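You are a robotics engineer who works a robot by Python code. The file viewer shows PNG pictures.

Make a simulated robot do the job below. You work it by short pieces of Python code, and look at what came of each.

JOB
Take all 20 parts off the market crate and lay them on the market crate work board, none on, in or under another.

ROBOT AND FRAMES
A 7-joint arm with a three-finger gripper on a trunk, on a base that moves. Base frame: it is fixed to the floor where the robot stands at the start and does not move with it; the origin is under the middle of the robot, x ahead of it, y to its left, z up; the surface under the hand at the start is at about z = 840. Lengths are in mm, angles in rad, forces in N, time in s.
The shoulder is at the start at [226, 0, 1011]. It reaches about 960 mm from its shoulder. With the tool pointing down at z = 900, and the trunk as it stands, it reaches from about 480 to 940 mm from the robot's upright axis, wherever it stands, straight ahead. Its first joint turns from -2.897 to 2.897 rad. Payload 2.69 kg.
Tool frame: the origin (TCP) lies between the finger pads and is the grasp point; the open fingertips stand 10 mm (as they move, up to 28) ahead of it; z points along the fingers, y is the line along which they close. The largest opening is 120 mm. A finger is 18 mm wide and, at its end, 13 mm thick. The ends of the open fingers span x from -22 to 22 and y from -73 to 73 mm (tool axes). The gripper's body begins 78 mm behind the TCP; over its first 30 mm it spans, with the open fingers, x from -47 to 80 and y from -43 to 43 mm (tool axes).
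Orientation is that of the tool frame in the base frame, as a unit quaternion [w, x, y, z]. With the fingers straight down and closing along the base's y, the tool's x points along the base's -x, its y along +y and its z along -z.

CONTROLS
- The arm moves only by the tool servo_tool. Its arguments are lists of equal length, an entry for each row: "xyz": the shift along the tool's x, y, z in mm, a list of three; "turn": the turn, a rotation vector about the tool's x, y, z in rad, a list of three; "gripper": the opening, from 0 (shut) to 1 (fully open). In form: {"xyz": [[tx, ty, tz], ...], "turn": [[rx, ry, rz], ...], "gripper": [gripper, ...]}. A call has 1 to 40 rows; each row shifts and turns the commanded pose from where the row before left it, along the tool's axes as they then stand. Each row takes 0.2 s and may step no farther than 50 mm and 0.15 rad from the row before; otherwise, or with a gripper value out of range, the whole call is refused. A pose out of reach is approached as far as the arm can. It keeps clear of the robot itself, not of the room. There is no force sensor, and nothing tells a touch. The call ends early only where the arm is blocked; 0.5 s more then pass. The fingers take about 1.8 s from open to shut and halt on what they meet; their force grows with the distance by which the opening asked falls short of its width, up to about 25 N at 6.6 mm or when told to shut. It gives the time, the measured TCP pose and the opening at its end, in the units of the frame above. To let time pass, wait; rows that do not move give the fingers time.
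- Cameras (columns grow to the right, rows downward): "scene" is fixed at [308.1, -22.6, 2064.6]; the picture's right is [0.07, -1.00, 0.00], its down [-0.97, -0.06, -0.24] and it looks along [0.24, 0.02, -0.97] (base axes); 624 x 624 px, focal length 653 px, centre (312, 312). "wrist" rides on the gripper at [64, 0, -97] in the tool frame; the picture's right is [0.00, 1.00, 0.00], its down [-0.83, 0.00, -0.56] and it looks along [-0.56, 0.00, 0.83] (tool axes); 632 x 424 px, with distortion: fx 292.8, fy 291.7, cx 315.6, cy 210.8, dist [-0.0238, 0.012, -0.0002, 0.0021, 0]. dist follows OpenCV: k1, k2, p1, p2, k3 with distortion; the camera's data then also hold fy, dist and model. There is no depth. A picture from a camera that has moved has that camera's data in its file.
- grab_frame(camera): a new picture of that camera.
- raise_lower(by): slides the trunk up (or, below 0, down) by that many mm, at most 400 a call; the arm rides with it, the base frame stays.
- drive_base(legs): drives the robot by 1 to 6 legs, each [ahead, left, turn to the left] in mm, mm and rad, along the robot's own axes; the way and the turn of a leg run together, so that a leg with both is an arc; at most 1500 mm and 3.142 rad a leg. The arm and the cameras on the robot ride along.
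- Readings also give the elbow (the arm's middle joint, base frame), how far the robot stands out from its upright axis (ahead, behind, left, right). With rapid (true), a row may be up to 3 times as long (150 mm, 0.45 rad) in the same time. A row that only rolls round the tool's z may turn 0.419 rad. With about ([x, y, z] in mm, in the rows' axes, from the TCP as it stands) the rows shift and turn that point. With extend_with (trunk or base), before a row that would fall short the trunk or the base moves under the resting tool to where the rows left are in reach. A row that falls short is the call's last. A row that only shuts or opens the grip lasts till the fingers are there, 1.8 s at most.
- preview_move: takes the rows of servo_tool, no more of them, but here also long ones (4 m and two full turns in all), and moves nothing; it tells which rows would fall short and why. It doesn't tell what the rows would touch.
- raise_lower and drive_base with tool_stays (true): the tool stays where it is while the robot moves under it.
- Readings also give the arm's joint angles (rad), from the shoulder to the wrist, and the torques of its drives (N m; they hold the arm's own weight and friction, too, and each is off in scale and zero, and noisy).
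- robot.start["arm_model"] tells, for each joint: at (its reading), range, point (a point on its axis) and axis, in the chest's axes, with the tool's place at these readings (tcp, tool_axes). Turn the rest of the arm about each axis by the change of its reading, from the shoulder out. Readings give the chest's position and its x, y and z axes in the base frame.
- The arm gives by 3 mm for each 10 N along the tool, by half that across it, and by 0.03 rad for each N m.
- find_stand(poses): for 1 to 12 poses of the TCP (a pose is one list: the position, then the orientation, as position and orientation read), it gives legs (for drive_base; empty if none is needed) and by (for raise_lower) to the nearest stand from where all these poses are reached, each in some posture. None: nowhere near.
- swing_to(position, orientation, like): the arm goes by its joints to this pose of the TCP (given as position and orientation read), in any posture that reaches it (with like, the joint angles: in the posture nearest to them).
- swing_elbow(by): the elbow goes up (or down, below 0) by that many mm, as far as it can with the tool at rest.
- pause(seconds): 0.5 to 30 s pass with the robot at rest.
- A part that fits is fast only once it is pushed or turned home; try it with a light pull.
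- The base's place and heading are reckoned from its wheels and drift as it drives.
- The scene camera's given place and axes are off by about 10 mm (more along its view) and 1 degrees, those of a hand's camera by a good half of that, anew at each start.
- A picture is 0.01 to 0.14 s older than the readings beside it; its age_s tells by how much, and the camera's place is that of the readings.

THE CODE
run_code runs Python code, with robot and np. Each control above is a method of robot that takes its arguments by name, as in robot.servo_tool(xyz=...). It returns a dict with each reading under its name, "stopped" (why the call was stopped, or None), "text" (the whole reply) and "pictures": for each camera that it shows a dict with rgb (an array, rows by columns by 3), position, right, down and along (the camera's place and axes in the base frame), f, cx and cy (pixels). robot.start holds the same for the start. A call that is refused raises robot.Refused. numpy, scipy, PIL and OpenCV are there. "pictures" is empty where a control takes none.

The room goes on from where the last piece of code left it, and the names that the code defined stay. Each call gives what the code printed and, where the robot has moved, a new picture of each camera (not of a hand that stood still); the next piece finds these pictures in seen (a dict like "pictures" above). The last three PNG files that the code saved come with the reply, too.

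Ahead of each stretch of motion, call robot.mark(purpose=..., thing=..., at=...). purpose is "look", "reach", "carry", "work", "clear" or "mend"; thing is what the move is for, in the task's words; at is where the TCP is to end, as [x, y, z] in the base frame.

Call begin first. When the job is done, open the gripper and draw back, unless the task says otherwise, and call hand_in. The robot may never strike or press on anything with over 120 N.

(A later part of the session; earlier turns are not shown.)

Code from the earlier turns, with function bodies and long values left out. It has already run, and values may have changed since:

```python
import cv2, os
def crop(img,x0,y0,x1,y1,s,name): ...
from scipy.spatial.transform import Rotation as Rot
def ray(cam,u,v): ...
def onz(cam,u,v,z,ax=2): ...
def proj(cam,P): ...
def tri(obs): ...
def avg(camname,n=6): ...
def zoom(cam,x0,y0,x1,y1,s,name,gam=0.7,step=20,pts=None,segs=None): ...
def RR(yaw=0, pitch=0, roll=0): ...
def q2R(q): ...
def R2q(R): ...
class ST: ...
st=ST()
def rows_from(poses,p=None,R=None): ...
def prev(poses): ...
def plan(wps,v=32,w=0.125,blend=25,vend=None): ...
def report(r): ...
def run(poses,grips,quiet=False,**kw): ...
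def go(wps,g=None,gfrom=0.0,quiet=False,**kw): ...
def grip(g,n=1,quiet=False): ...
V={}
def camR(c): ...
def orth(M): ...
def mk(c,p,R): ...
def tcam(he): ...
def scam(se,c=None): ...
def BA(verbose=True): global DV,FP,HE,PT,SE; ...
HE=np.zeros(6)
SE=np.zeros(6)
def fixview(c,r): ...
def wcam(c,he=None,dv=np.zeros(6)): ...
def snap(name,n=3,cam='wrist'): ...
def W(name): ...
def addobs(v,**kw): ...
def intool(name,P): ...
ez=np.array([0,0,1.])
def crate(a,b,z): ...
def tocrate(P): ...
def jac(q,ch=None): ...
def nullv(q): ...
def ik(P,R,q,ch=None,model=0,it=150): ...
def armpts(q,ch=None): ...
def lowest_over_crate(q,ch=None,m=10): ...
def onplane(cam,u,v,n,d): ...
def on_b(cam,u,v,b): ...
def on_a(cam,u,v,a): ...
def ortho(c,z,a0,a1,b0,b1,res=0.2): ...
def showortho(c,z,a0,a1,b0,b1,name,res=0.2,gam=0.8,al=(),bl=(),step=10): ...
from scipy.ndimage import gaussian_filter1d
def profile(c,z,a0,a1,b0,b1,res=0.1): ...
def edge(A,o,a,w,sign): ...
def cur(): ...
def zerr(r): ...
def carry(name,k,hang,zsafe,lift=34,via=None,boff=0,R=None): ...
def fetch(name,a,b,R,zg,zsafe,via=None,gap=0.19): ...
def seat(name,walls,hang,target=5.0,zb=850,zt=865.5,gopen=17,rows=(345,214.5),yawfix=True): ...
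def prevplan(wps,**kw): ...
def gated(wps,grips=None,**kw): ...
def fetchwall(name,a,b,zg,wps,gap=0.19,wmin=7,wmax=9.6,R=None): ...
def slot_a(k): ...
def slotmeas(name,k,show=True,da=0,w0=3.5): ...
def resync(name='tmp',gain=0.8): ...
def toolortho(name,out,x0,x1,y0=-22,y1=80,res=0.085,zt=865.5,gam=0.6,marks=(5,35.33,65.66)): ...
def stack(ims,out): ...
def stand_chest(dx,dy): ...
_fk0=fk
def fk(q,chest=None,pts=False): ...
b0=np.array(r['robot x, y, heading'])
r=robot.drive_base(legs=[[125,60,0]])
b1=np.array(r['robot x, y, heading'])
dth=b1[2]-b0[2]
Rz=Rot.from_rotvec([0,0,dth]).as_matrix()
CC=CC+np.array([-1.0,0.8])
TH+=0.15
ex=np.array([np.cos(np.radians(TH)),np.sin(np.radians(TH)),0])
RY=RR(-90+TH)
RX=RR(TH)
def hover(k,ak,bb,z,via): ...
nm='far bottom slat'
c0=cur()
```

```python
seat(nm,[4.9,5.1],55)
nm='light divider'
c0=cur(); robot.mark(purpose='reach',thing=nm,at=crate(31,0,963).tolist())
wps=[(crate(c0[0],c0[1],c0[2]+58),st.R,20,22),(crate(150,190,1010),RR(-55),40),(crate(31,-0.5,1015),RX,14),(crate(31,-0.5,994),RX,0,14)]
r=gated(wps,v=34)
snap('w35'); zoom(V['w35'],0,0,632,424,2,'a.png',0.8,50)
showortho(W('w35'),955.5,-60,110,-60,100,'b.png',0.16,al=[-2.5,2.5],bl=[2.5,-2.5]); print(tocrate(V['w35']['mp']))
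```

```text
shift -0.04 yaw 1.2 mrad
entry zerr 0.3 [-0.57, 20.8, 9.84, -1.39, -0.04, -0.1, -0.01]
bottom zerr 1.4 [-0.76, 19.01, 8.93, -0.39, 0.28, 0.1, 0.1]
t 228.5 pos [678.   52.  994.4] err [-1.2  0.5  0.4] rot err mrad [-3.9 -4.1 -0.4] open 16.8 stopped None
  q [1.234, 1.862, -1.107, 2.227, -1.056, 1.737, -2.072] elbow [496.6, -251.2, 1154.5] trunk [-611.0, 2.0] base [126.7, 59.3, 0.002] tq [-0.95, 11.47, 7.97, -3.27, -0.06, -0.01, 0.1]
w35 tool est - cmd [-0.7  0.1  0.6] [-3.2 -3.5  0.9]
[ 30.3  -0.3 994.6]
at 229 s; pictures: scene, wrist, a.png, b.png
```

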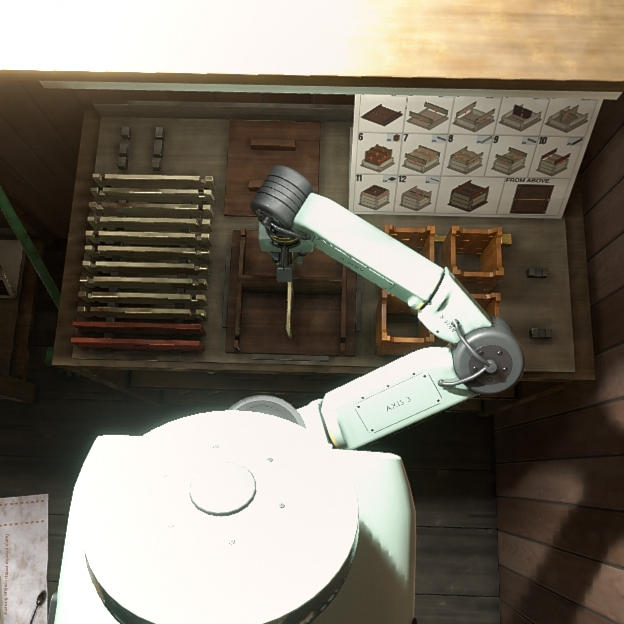

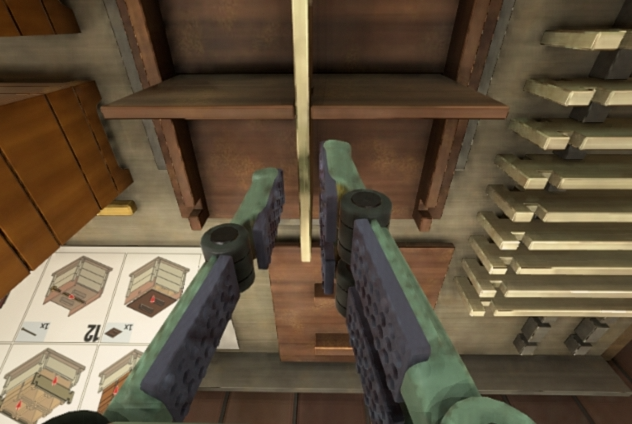

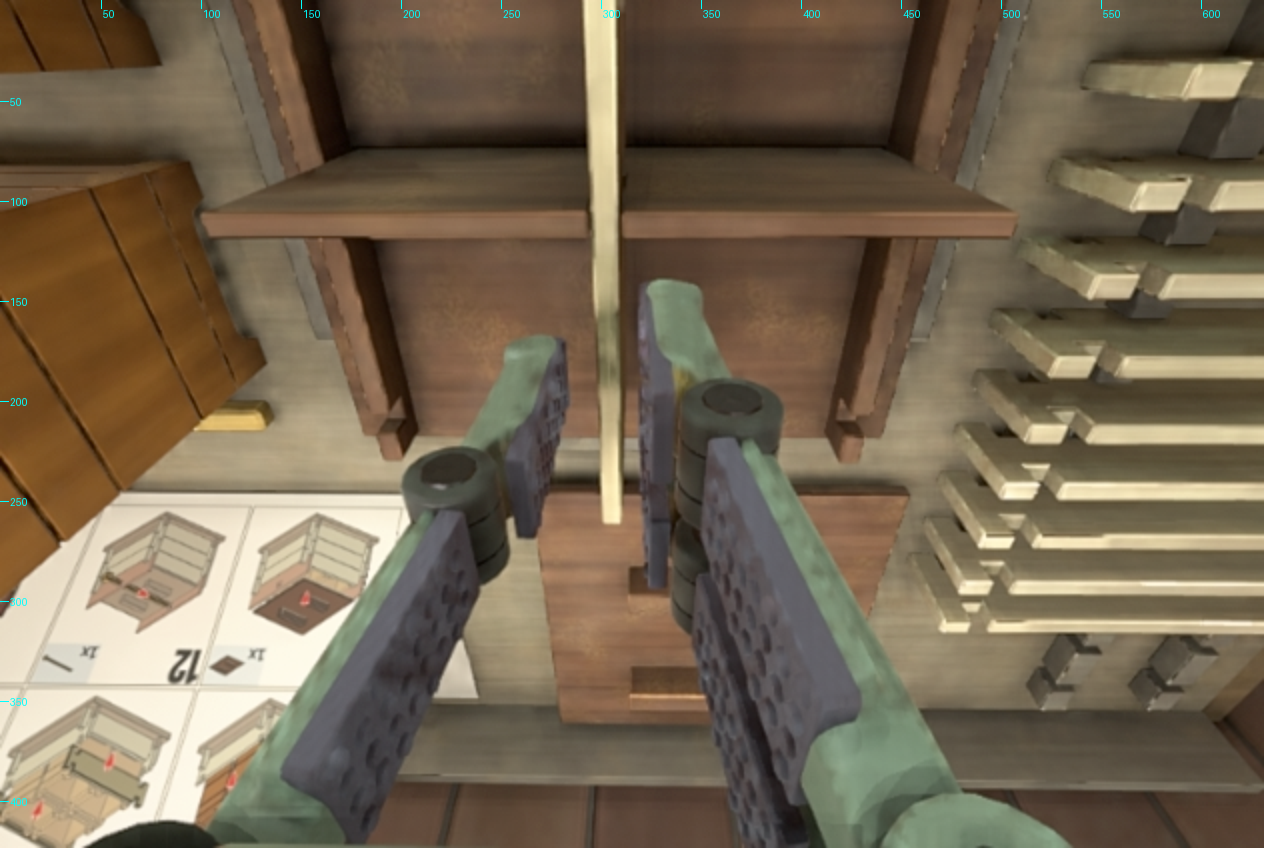

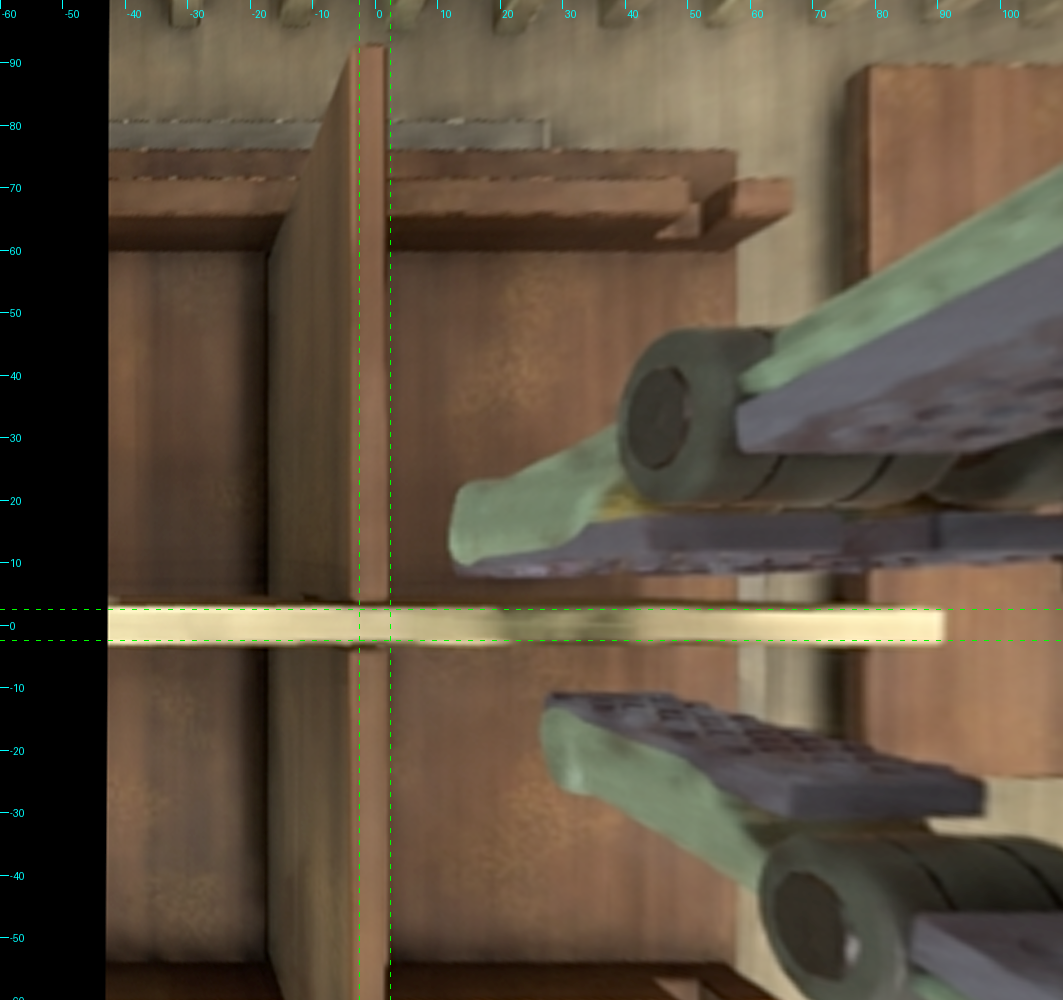

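```python
st.R=Rot.from_rotvec([-0.003,-0.003,0.0005]).as_matrix()@st.R
Rg=Rot.from_rotvec([0,0,-0.003]).as_matrix()@RX
r=go([(crate(31,-0.4,960.2),Rg)],v=14,quiet=True); assert zerr(r)<2.2
r=grip(0.0); assert 4.5<r['opening']<7
snap('w36')
robot.mark(purpose='carry',thing=nm,at=crate(317,287,945).tolist())
r=go([(crate(31,-0.4,1000),Rg)],v=9)
snap('w37'); zoom(V['w36'],80,0,530,280,2.7,'a.png',0.8,50); zoom(V['w37'],80,0,530,280,2.7,'b.png',0.8,50)
showortho(W('w37'),955.5,-45,60,-100,100,'c.png',0.2,al=[-4,2],bl=[2.5,-2.5])
```

```text
t 230.5 pos [680.4  52.5 959.2] err [ 1.2  0.9 -1. ] rot err mrad [1.9 6.  2.6] open 6.1 stopped None
  q [1.23, 1.819, -1.182, 2.272, -1.122, 1.695, -2.058] elbow [497.7, -256.2, 1136.1] trunk [-611.0, 2.0] base [126.7, 59.3, 0.002] tq [-0.62, 11.8, 8.34, -2.86, -0.04, -0.03, 0.04]
w36 tool est - cmd [ 0.4  0.9 -0.7] [1.3 5.6 4.1]
t 232.0 pos [ 679.5   52.6 1000.4] err [0.3 1.  0.4] rot err mrad [1.9 6.  2.6] open 6.1 stopped None
  q [1.223, 1.859, -1.098, 2.211, -1.045, 1.752, -2.068] elbow [498.0, -248.2, 1155.3] trunk [-611.0, 2.0] base [126.7, 59.3, 0.002] tq [-0.55, 12.39, 8.29, -3.4, 0.04, 0.07, 0.08]
w37 tool est - cmd [ 0.3  1.  -0.3] [2.1 4.7 2.5]
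at 232 s; pictures: scene, wrist, a.png, b.png, c.png
```

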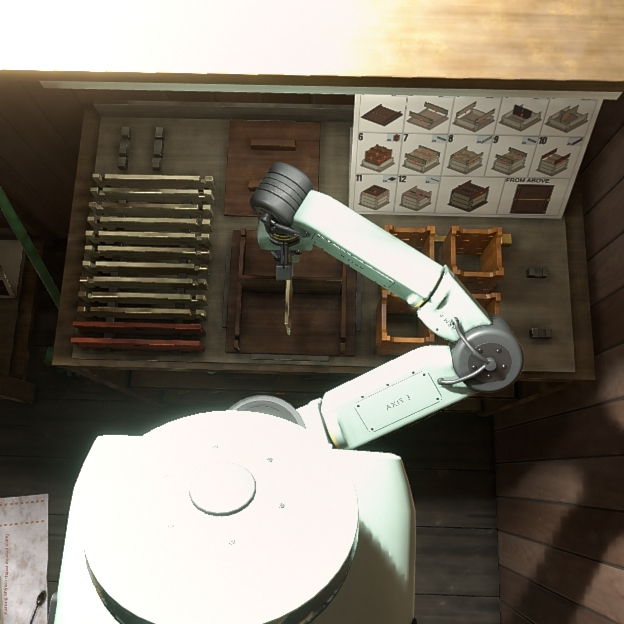

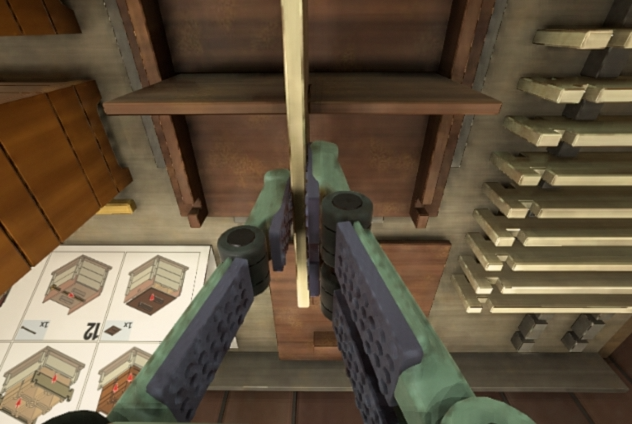

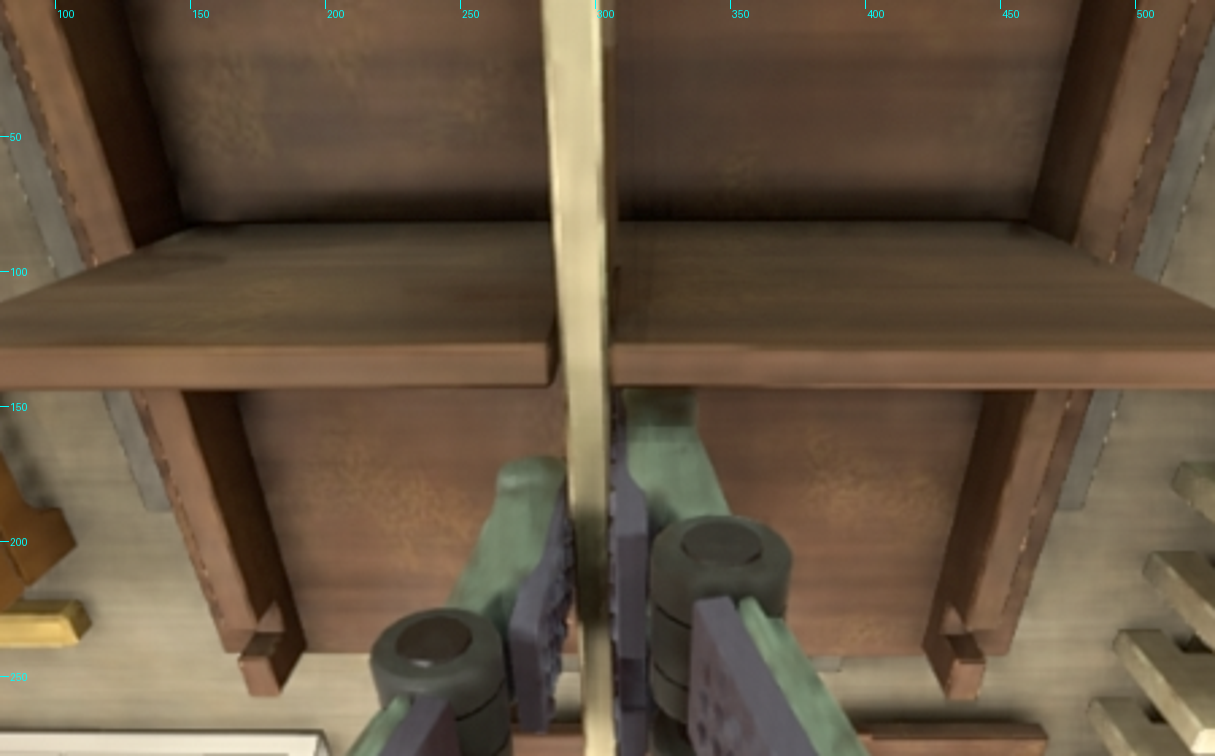

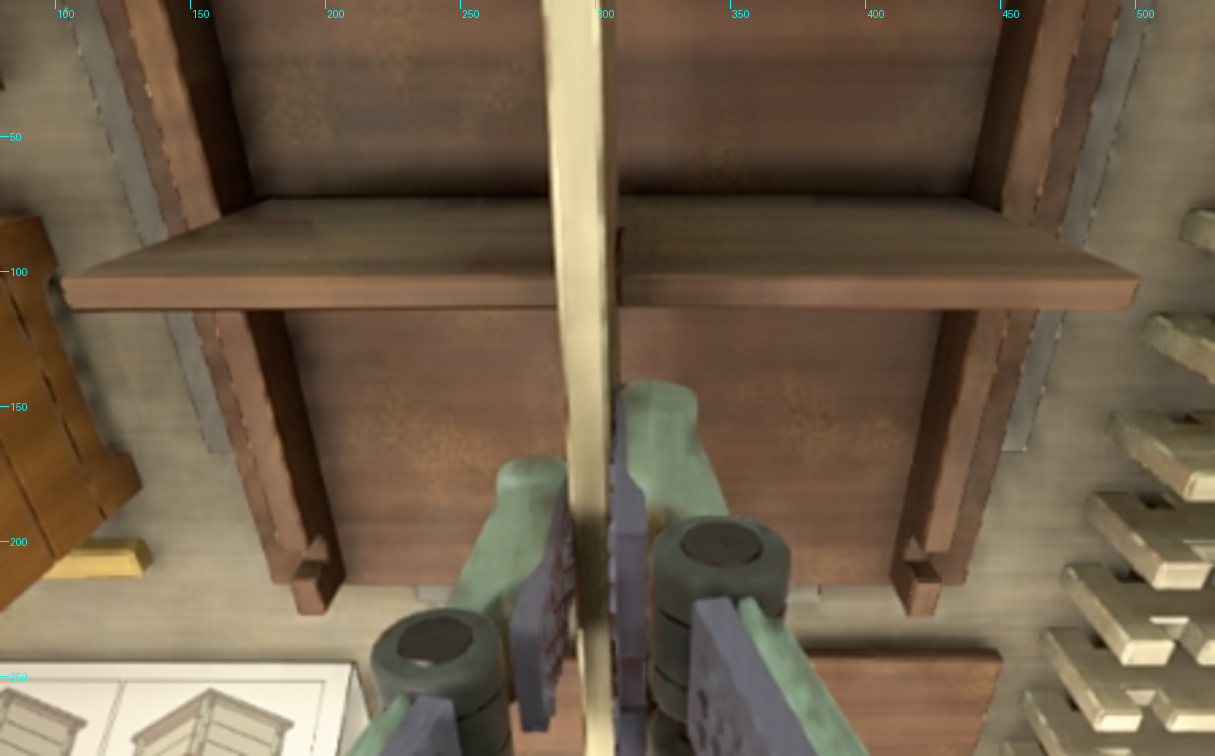

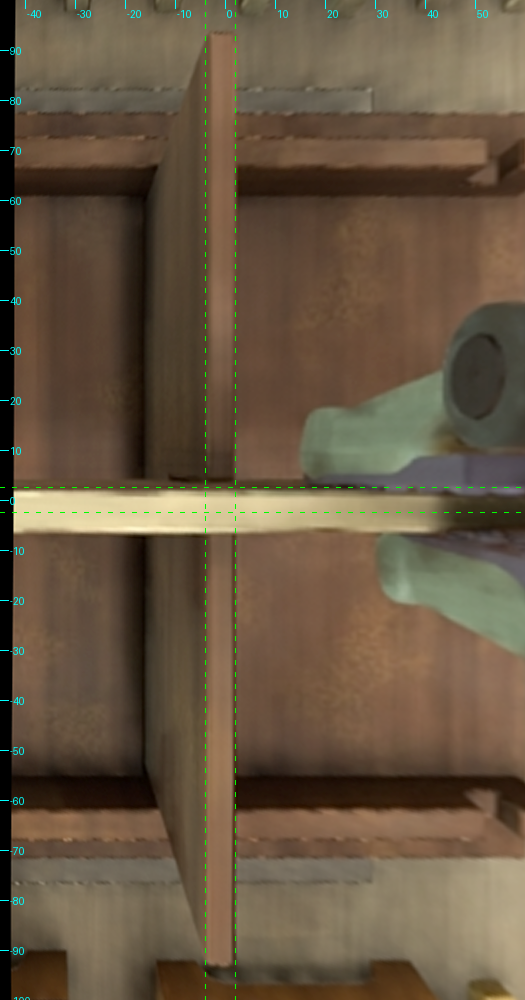

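```python
r=go([(crate(31,-0.4,1066),Rg)],v=10,quiet=True)
snap('w38'); showortho(W('w38'),955.5,-45,60,-100,100,'c.png',0.2,al=[-4,2],bl=[2.5,-2.5])
st.R=Rot.from_rotvec([0.0015,0.004,0.002]).as_matrix()@st.R; st.p=st.p+[0.3,0.8,-0.3]
hover('d1',317.5,287.3,865.5+95+8,[(crate(250,235,1058),RY,45)])
zoom(V['d1'],0,0,632,424,2,'b.png',0.6,50)
stack([toolortho('d1',None,54,76,y0=-55,y1=35,res=0.075,marks=(-3,3)),toolortho('d1',None,-18,8,y0=-55,y1=35,res=0.075,marks=(-3,3))],'a.png')
```

```text
w38 tool est - cmd [0.6 0.8 0.7] [2.9 4.1 2. ]
t 238.1 pos [956.2 349.2 968.9] err [ 1.8 -0.9  0.4] rot err mrad [-2.9  2.8 -1.6] open 6.1 stopped None
  q [-0.038, 1.888, -1.688, 0.785, -1.262, 1.717, -0.777] elbow [691.7, 106.6, 1141.7] trunk [-611.0, 2.0] base [126.7, 59.3, 0.002] tq [-1.16, 24.66, 7.25, -1.96, -0.04, 0.02, 0.0]
d1 tool est - cmd [ 1.5 -1.5 -0.4] [-2.4  3.4 -1. ]
at 238 s; pictures: scene, wrist, c.png, b.png, a.png
```

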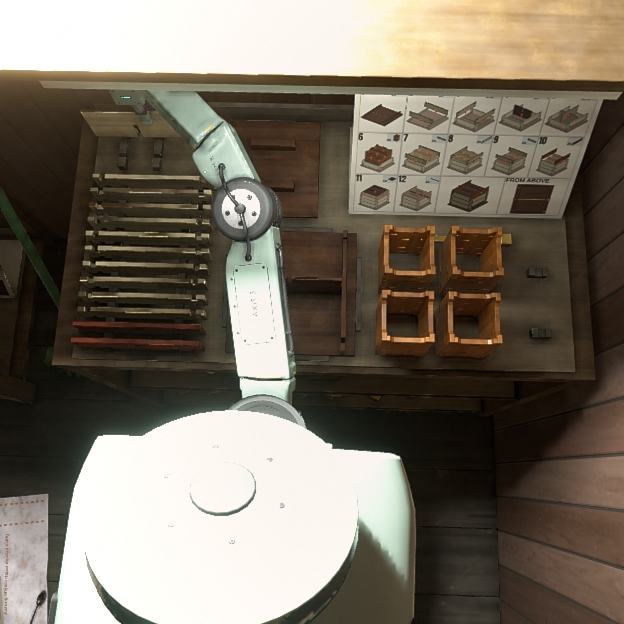

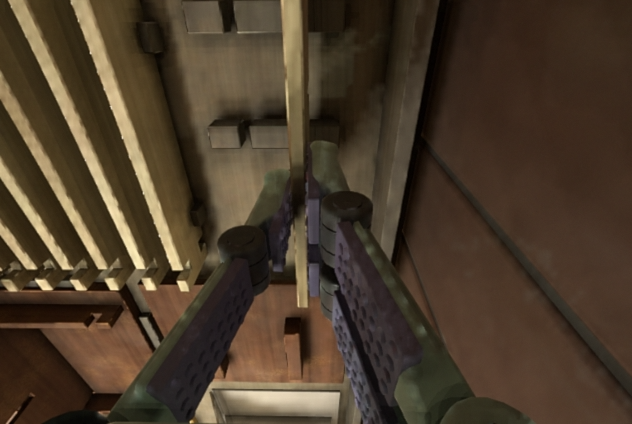

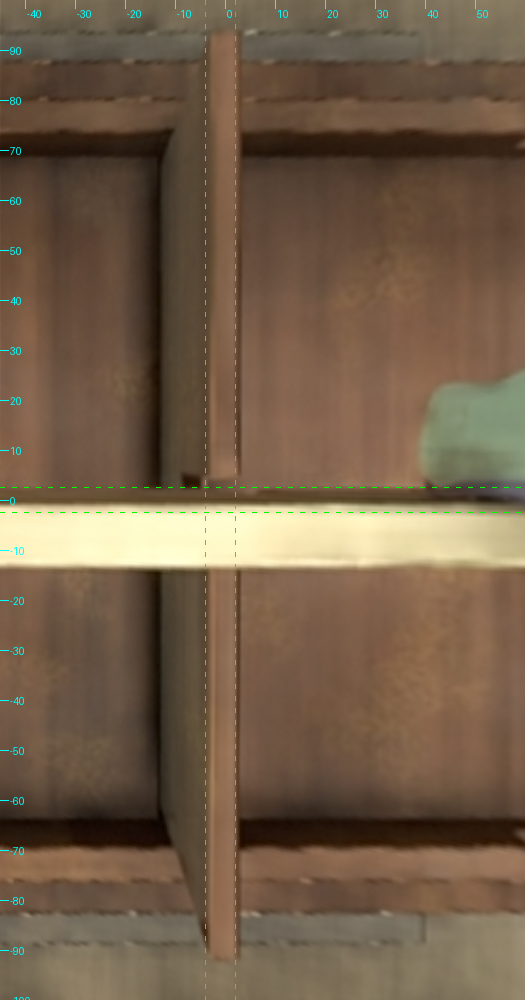

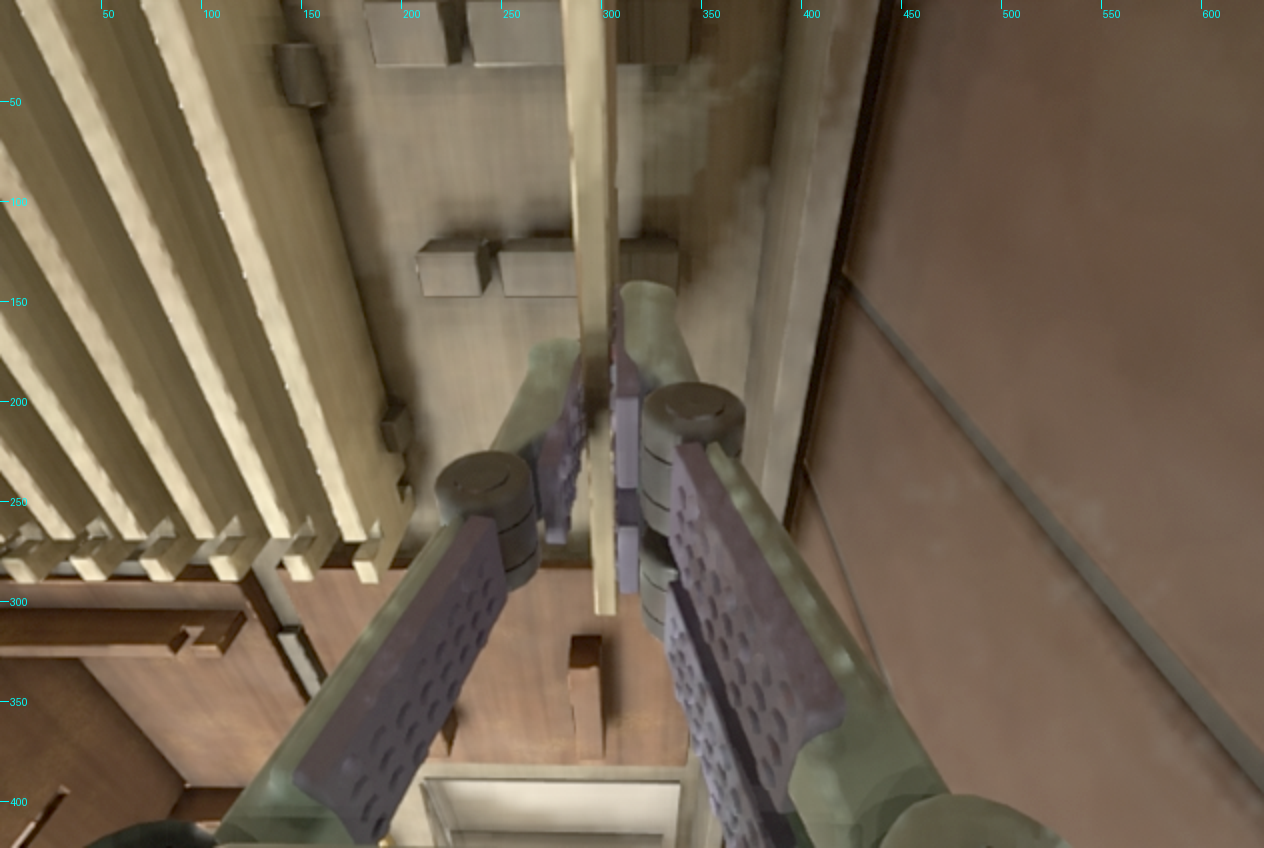

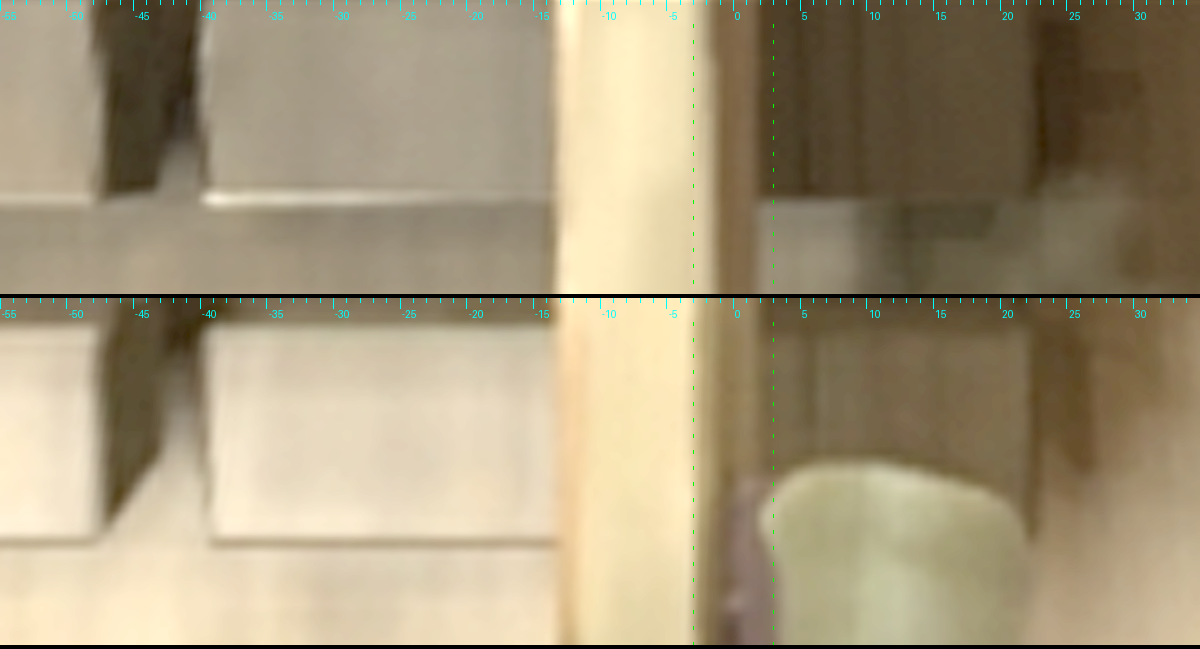

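```python
snap('d1',6)
stack([toolortho('d1',None,54,76,y0=-75,y1=30,res=0.08,marks=(-3,3),gam=0.7),toolortho('d1',None,-18,8,y0=-75,y1=30,res=0.08,marks=(-3,3),gam=0.7)],'a.png')
def toolprof(name,x0,x1,y0,y1,zt=865.5,res=0.1):
    m=V[name]; X,Y=np.meshgrid(np.arange(x0,x1,0.3),np.arange(y0,y1,res),indexing='ij')
    n=m['mR'].T@ez; Z=(zt-m['mp'][2]-X*n[0]-Y*n[1])/n[2]
    uv=proj(tcam(HE),np.stack([X,Y,Z],-1).reshape(-1,3)).reshape(X.shape+(2,)).astype(np.float32)
    return Y[0],cv2.remap(m['rgb'].astype(np.float32).mean(2),uv[...,0],uv[...,1],cv2.INTER_CUBIC).mean(0)
def edges(Y,o,thr=0.012):
    g=gaussian_filter1d(np.log(o+5),2.5,order=1); return [(round(float(Y[i]),2),round(float(g[i])*100,1)) for i in range(1,len(g)-1) if abs(g[i])>thr and abs(g[i])>=abs(g[i-1]) and abs(g[i])>abs(g[i+1])]
for x0,x1 in ((63,72),(-9,0),(-1,3),(35,50)): print(x0,edges(*toolprof('d1',x0,x1,-75,30)))
print('k11 ref'); 
for n,xa in (('k11',(34,42)),('k11',(-40,-32)),('k10',(34,42))): print(n,edges(*toolprof(n,*xa,25,165)))
```

```text
d1 tool est - cmd [ 1.5 -1.5 -0.4] [-2.4  3.4 -1. ]
63 [(-69.3, -2.4), (-68.4, 3.8), (-47.1, -11.7), (-42.0, 1.7), (-40.2, 8.3), (-13.3, 5.5), (-1.4, -7.1), (1.8, -6.2), (4.6, -1.7), (5.7, 2.4), (8.8, -1.3), (9.8, 2.2), (22.6, -5.5), (23.5, 2.4), (25.9, 1.8)]
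-9 [(-69.1, -1.4), (-68.0, 3.1), (-47.2, -8.4), (-45.8, 3.5), (-42.9, 2.4), (-40.3, -1.3), (-39.1, 4.6), (-2.7, -4.9), (-1.5, -3.8), (0.2, 1.9), (21.9, -3.4), (23.1, 2.7), (27.1, 1.7)]
-1 [(-69.3, 2.2), (-68.3, -2.6), (-47.5, -8.1), (-42.9, 3.1), (-39.6, 7.5), (-2.7, -4.2), (-1.4, -3.3), (0.3, 1.2), (1.8, -3.0), (5.2, -1.4), (6.3, 2.7), (22.2, -4.9), (26.8, 2.9)]
35 [(-13.2, 2.8), (-2.9, -3.1), (-1.2, -5.5), (1.7, 5.6), (9.4, -1.6), (29.3, -1.4)]
k11 ref
k11 [(27.1, -1.3), (29.5, -2.4), (32.4, -1.4), (34.5, 1.7), (35.9, 4.5), (57.3, -6.6), (59.6, -3.7), (65.0, 5.8), (98.7, -9.7), (106.1, 4.7), (107.5, 2.7), (144.6, -3.5), (164.4, -2.0)]
k11 [(46.2, 6.9), (56.9, -3.0), (58.0, 2.7), (60.9, -2.3), (62.9, -2.0), (65.0, 6.4), (98.7, -6.0), (106.0, 4.6), (127.8, -2.0), (144.5, -2.9)]
k10 [(26.2, 2.3), (27.3, -1.6), (29.1, 1.4), (30.3, 1.3), (33.0, 1.2), (34.4, -2.3), (36.7, 1.9), (43.0, 1.7), (58.9, -2.0), (61.4, -2.2), (62.8, 1.8), (65.2, 1.4), (68.2, 3.2), (69.1, 3.5), (90.2, -8.7), (91.6, 1.3), (97.4, 4.6), (131.4, -9.5), (138.6, 5.2), (164.4, -2.3)]
at 238 s; pictures: a.png
```

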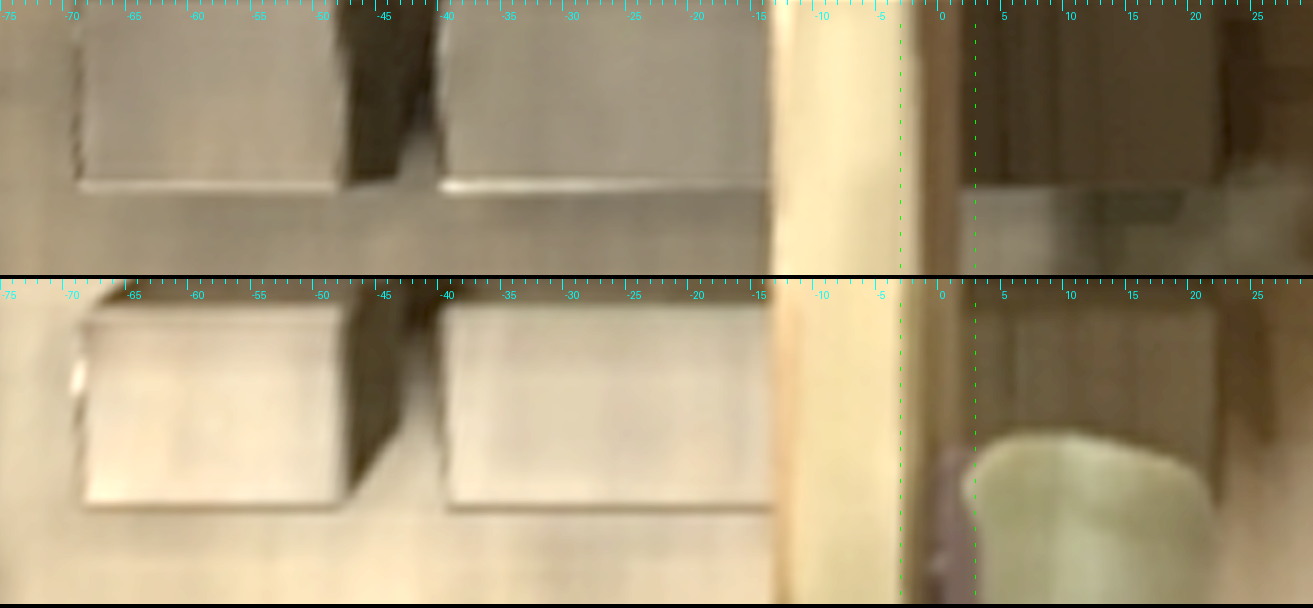

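```python
seat(nm,[-2.45,-2.45],95,target=-0.9,gopen=15,rows=(354.5,282))
snap('w39'); zoom(V['w39'],0,0,632,424,2,'b.png',0.6,50)
```

```text
shift -1.55 yaw 0.0 mrad
entry zerr -1.2 [-0.18, 24.36, 7.26, -1.39, -0.09, -0.11, 0.1]
bottom zerr 0.2 [-1.19, 23.53, 6.81, -1.88, -0.27, 0.08, -0.01]
w39 tool est - cmd [ 1.5 -1.4 -0.3] [ 3.1 -2.7 -0.5]
at 241 s; pictures: scene, wrist, b.png
```

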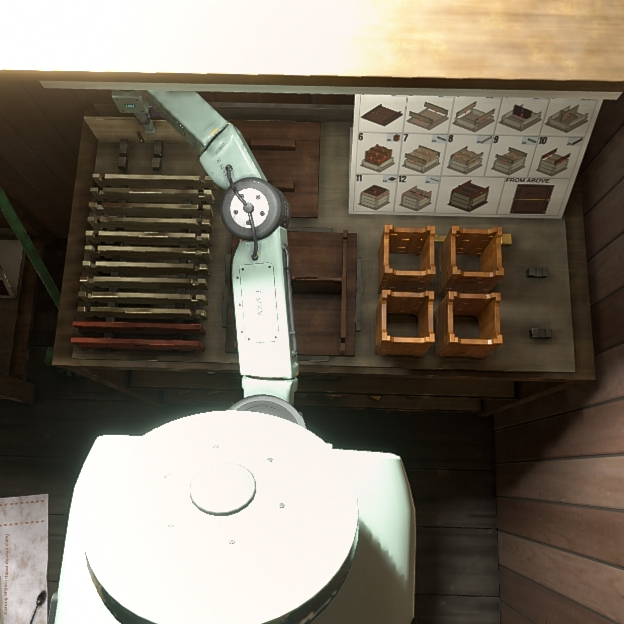

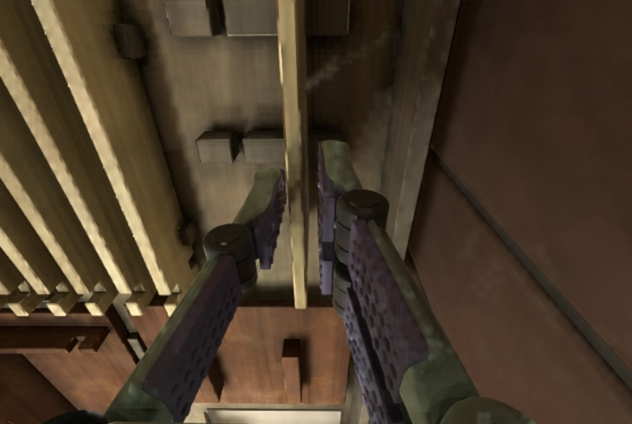

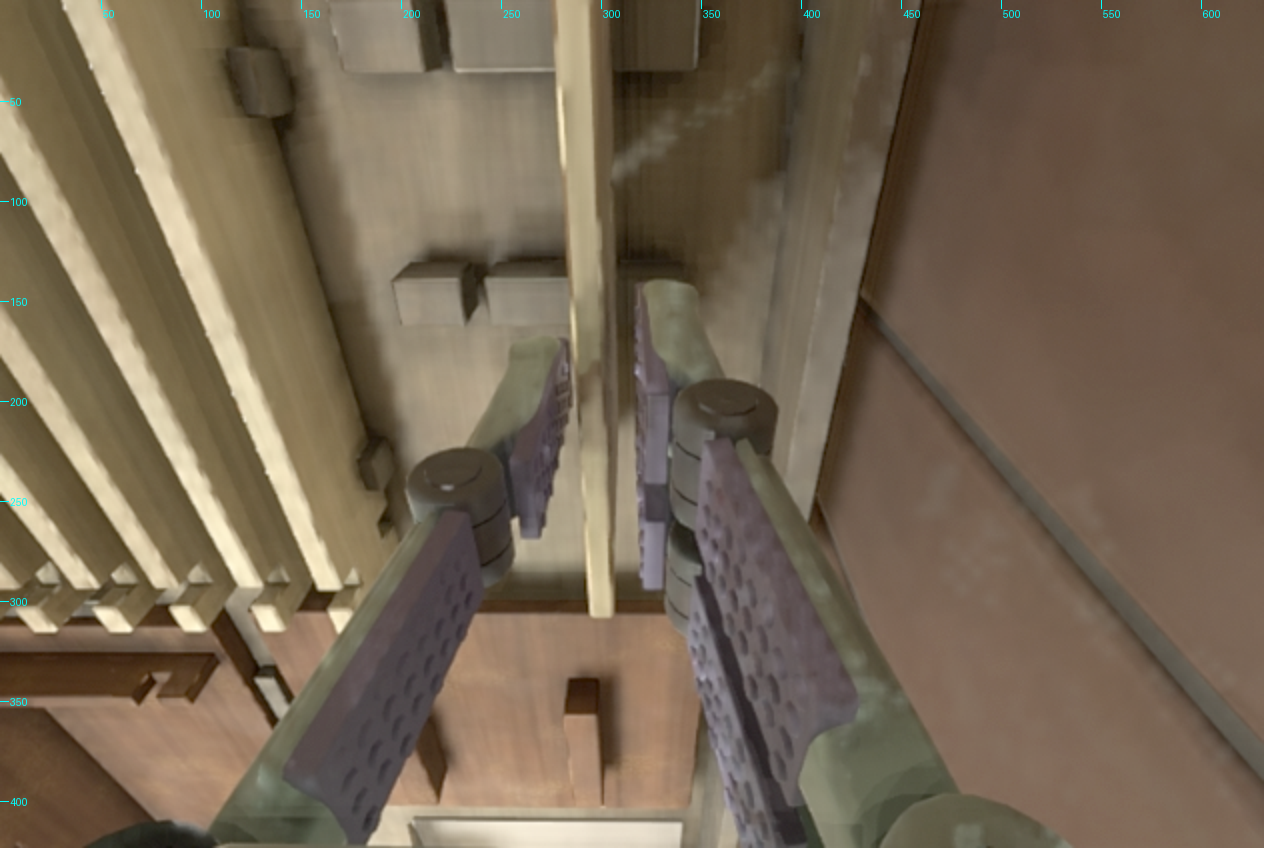

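```python
nm='dark divider'
c0=cur(); robot.mark(purpose='reach',thing=nm,at=crate(0,-31,960).tolist())
wps=[(crate(c0[0],c0[1],1005),st.R,16,20),(crate(-1,-30,1018),RY,14),(crate(-1,-30,996),RY,0,14)]
ps=plan(wps,v=34); t=prev(ps); assert t.startswith('every'),t
r=run(ps,[st.g if i<5 else 0.17 for i in range(len(ps))])
snap('w40'); zoom(V['w40'],0,0,632,424,2,'a.png',0.8,50)
for x0,x1 in ((50,60),(8,16),(-55,-45)): print(x0,edges(*toolprof('w40',x0,x1,-12,12,zt=955.5)))
toolortho('w40','b.png',-75,70,y0=-40,y1=40,res=0.14,zt=955.5,marks=(-3,3))
```

```text
t 244.8 pos [649.   20.3 995.4] err [ 0.7 -0.5 -0.6] rot err mrad [-0.1  2.8 -1.6] open 19.9 stopped None
  q [1.384, 1.848, -1.054, 2.3, -1.011, 1.744, -0.565] elbow [447.8, -267.8, 1151.3] trunk [-611.0, 2.0] base [126.7, 59.3, 0.002] tq [-0.93, 11.5, 7.39, -3.75, -0.2, 0.01, 0.0]
w40 tool est - cmd [-0.4 -0.9 -0.3] [ 0.6  2.3 -0.7]
50 [(-1.8, -1.4), (-0.8, 6.0), (3.9, -4.2), (6.1, -8.4), (6.9, 8.7)]
8 [(-1.3, 3.3), (-0.4, 1.5), (3.8, -4.8), (5.9, -12.6), (6.8, 14.1)]
-55 [(-1.6, -6.1), (-0.7, 5.2), (4.2, -3.6), (11.3, 1.8)]
at 245 s; pictures: scene, wrist, a.png, b.png
```

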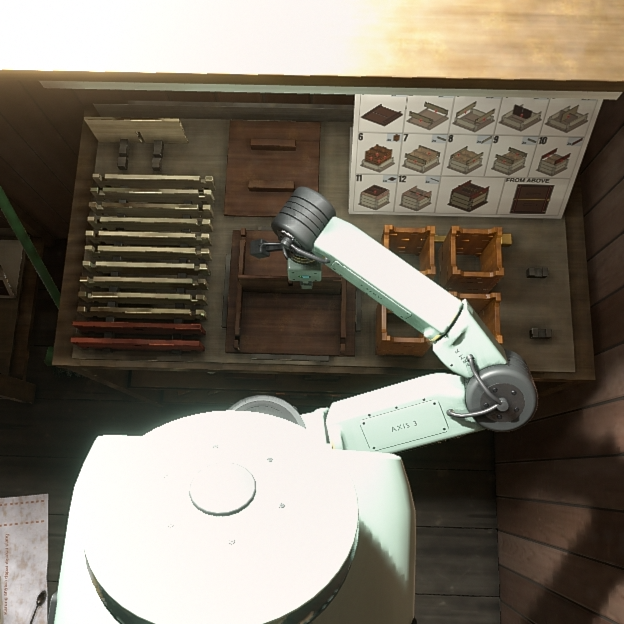

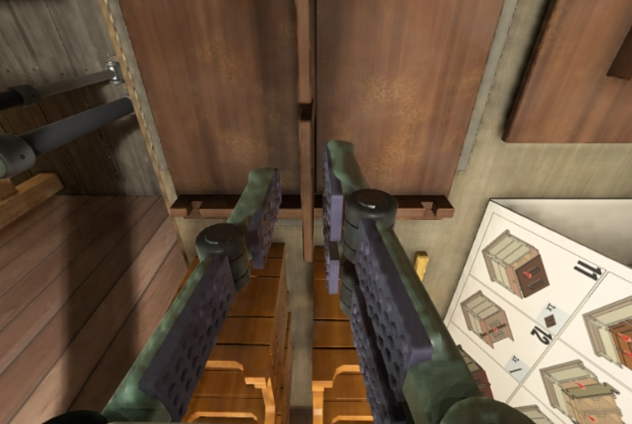

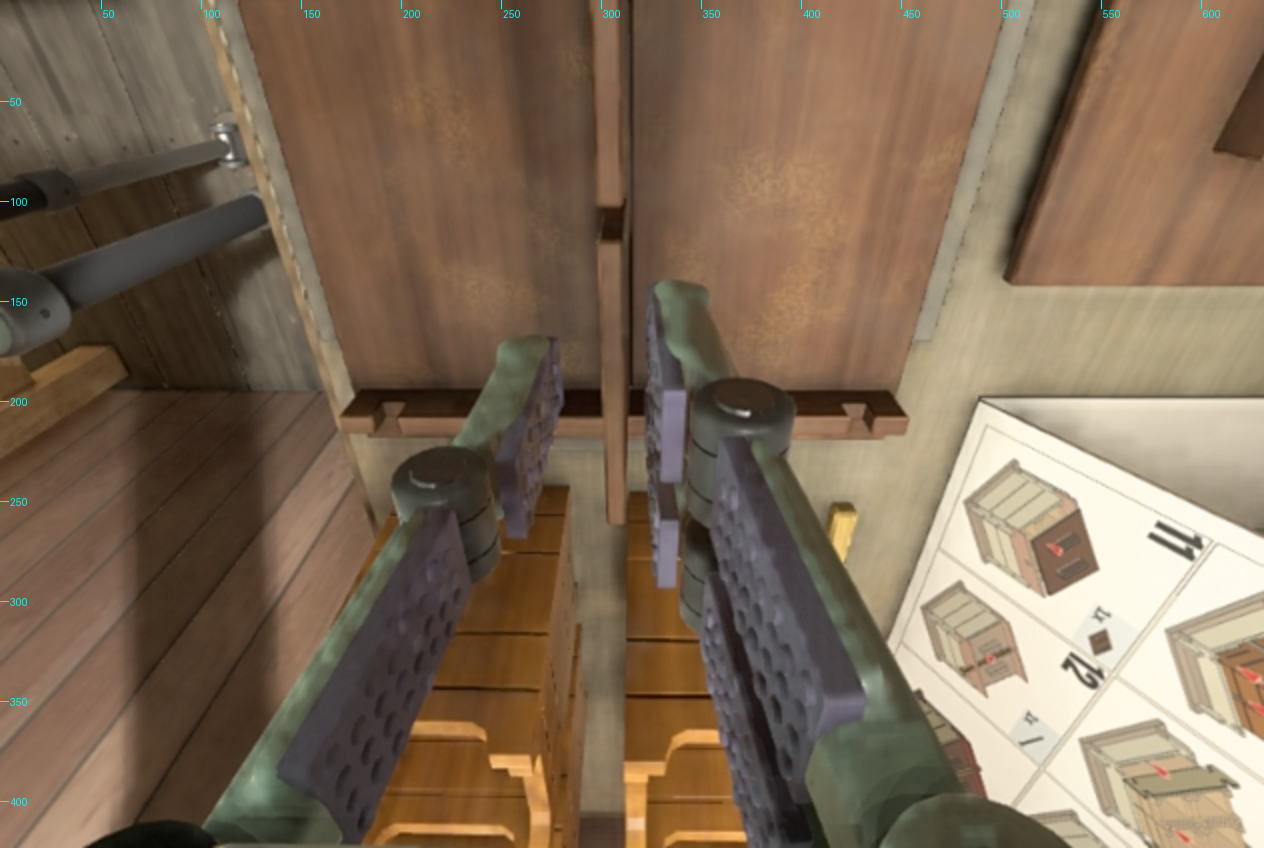

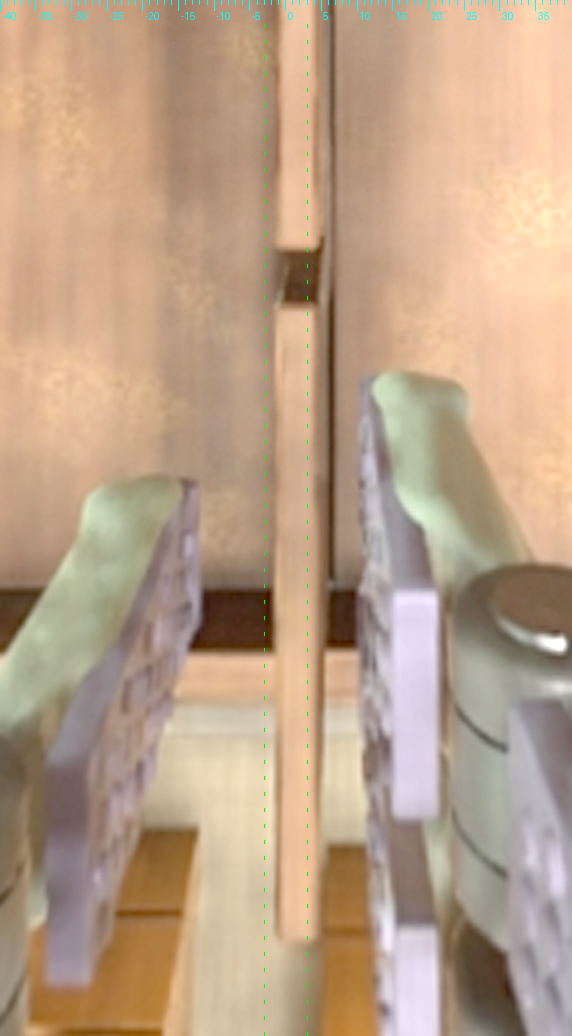

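```python
r=go([(crate(0.4,-30,960.2),RY)],v=14,quiet=True); assert zerr(r)<2.2
r=grip(0.0); assert 4.5<r['opening']<7
robot.mark(purpose='carry',thing=nm,at=crate(277,287,950).tolist())
r=gated([(crate(0.4,-30,980),RY,0,10),(crate(0.4,-30,1030),RY,0,20)])
snap('w41'); zoom(V['w41'],200,0,420,320,3.5,'a.png',0.7,10)
S=snap('s41',5,'scene'); SC=scam(SE,S)
zoom(SC,215,215,365,310,8,'b.png',0.5,10,pts=[crate(-3,b,z) for b in (93,-93) for z in (1025,935,925)])
```

```text
t 246.7 pos [648.7  22.1 958.5] err [-1.   1.2 -1.7] rot err mrad [-0.1  2.8 -1.6] open 6.1 stopped None
  q [1.382, 1.808, -1.136, 2.354, -1.091, 1.693, -0.552] elbow [450.9, -271.0, 1135.3] trunk [-611.0, 2.0] base [126.7, 59.3, 0.002] tq [-0.51, 11.18, 7.7, -2.94, -0.04, -0.07, 0.01]
t 248.4 pos [ 650.    21.9 1028.3] err [ 0.3  1.  -1.7] rot err mrad [-0.1  2.8 -1.6] open 6.1 stopped None
  q [1.367, 1.887, -0.99, 2.232, -0.949, 1.794, -0.574] elbow [449.7, -263.7, 1163.3] trunk [-611.0, 2.0] base [126.7, 59.3, 0.002] tq [-0.49, 11.48, 7.28, -4.24, -0.14, -0.02, 0.01]
w41 tool est - cmd [ 0.   0.8 -0.9] [0.2 2.7 0.2]
at 248 s; pictures: scene, wrist, a.png, b.png
```

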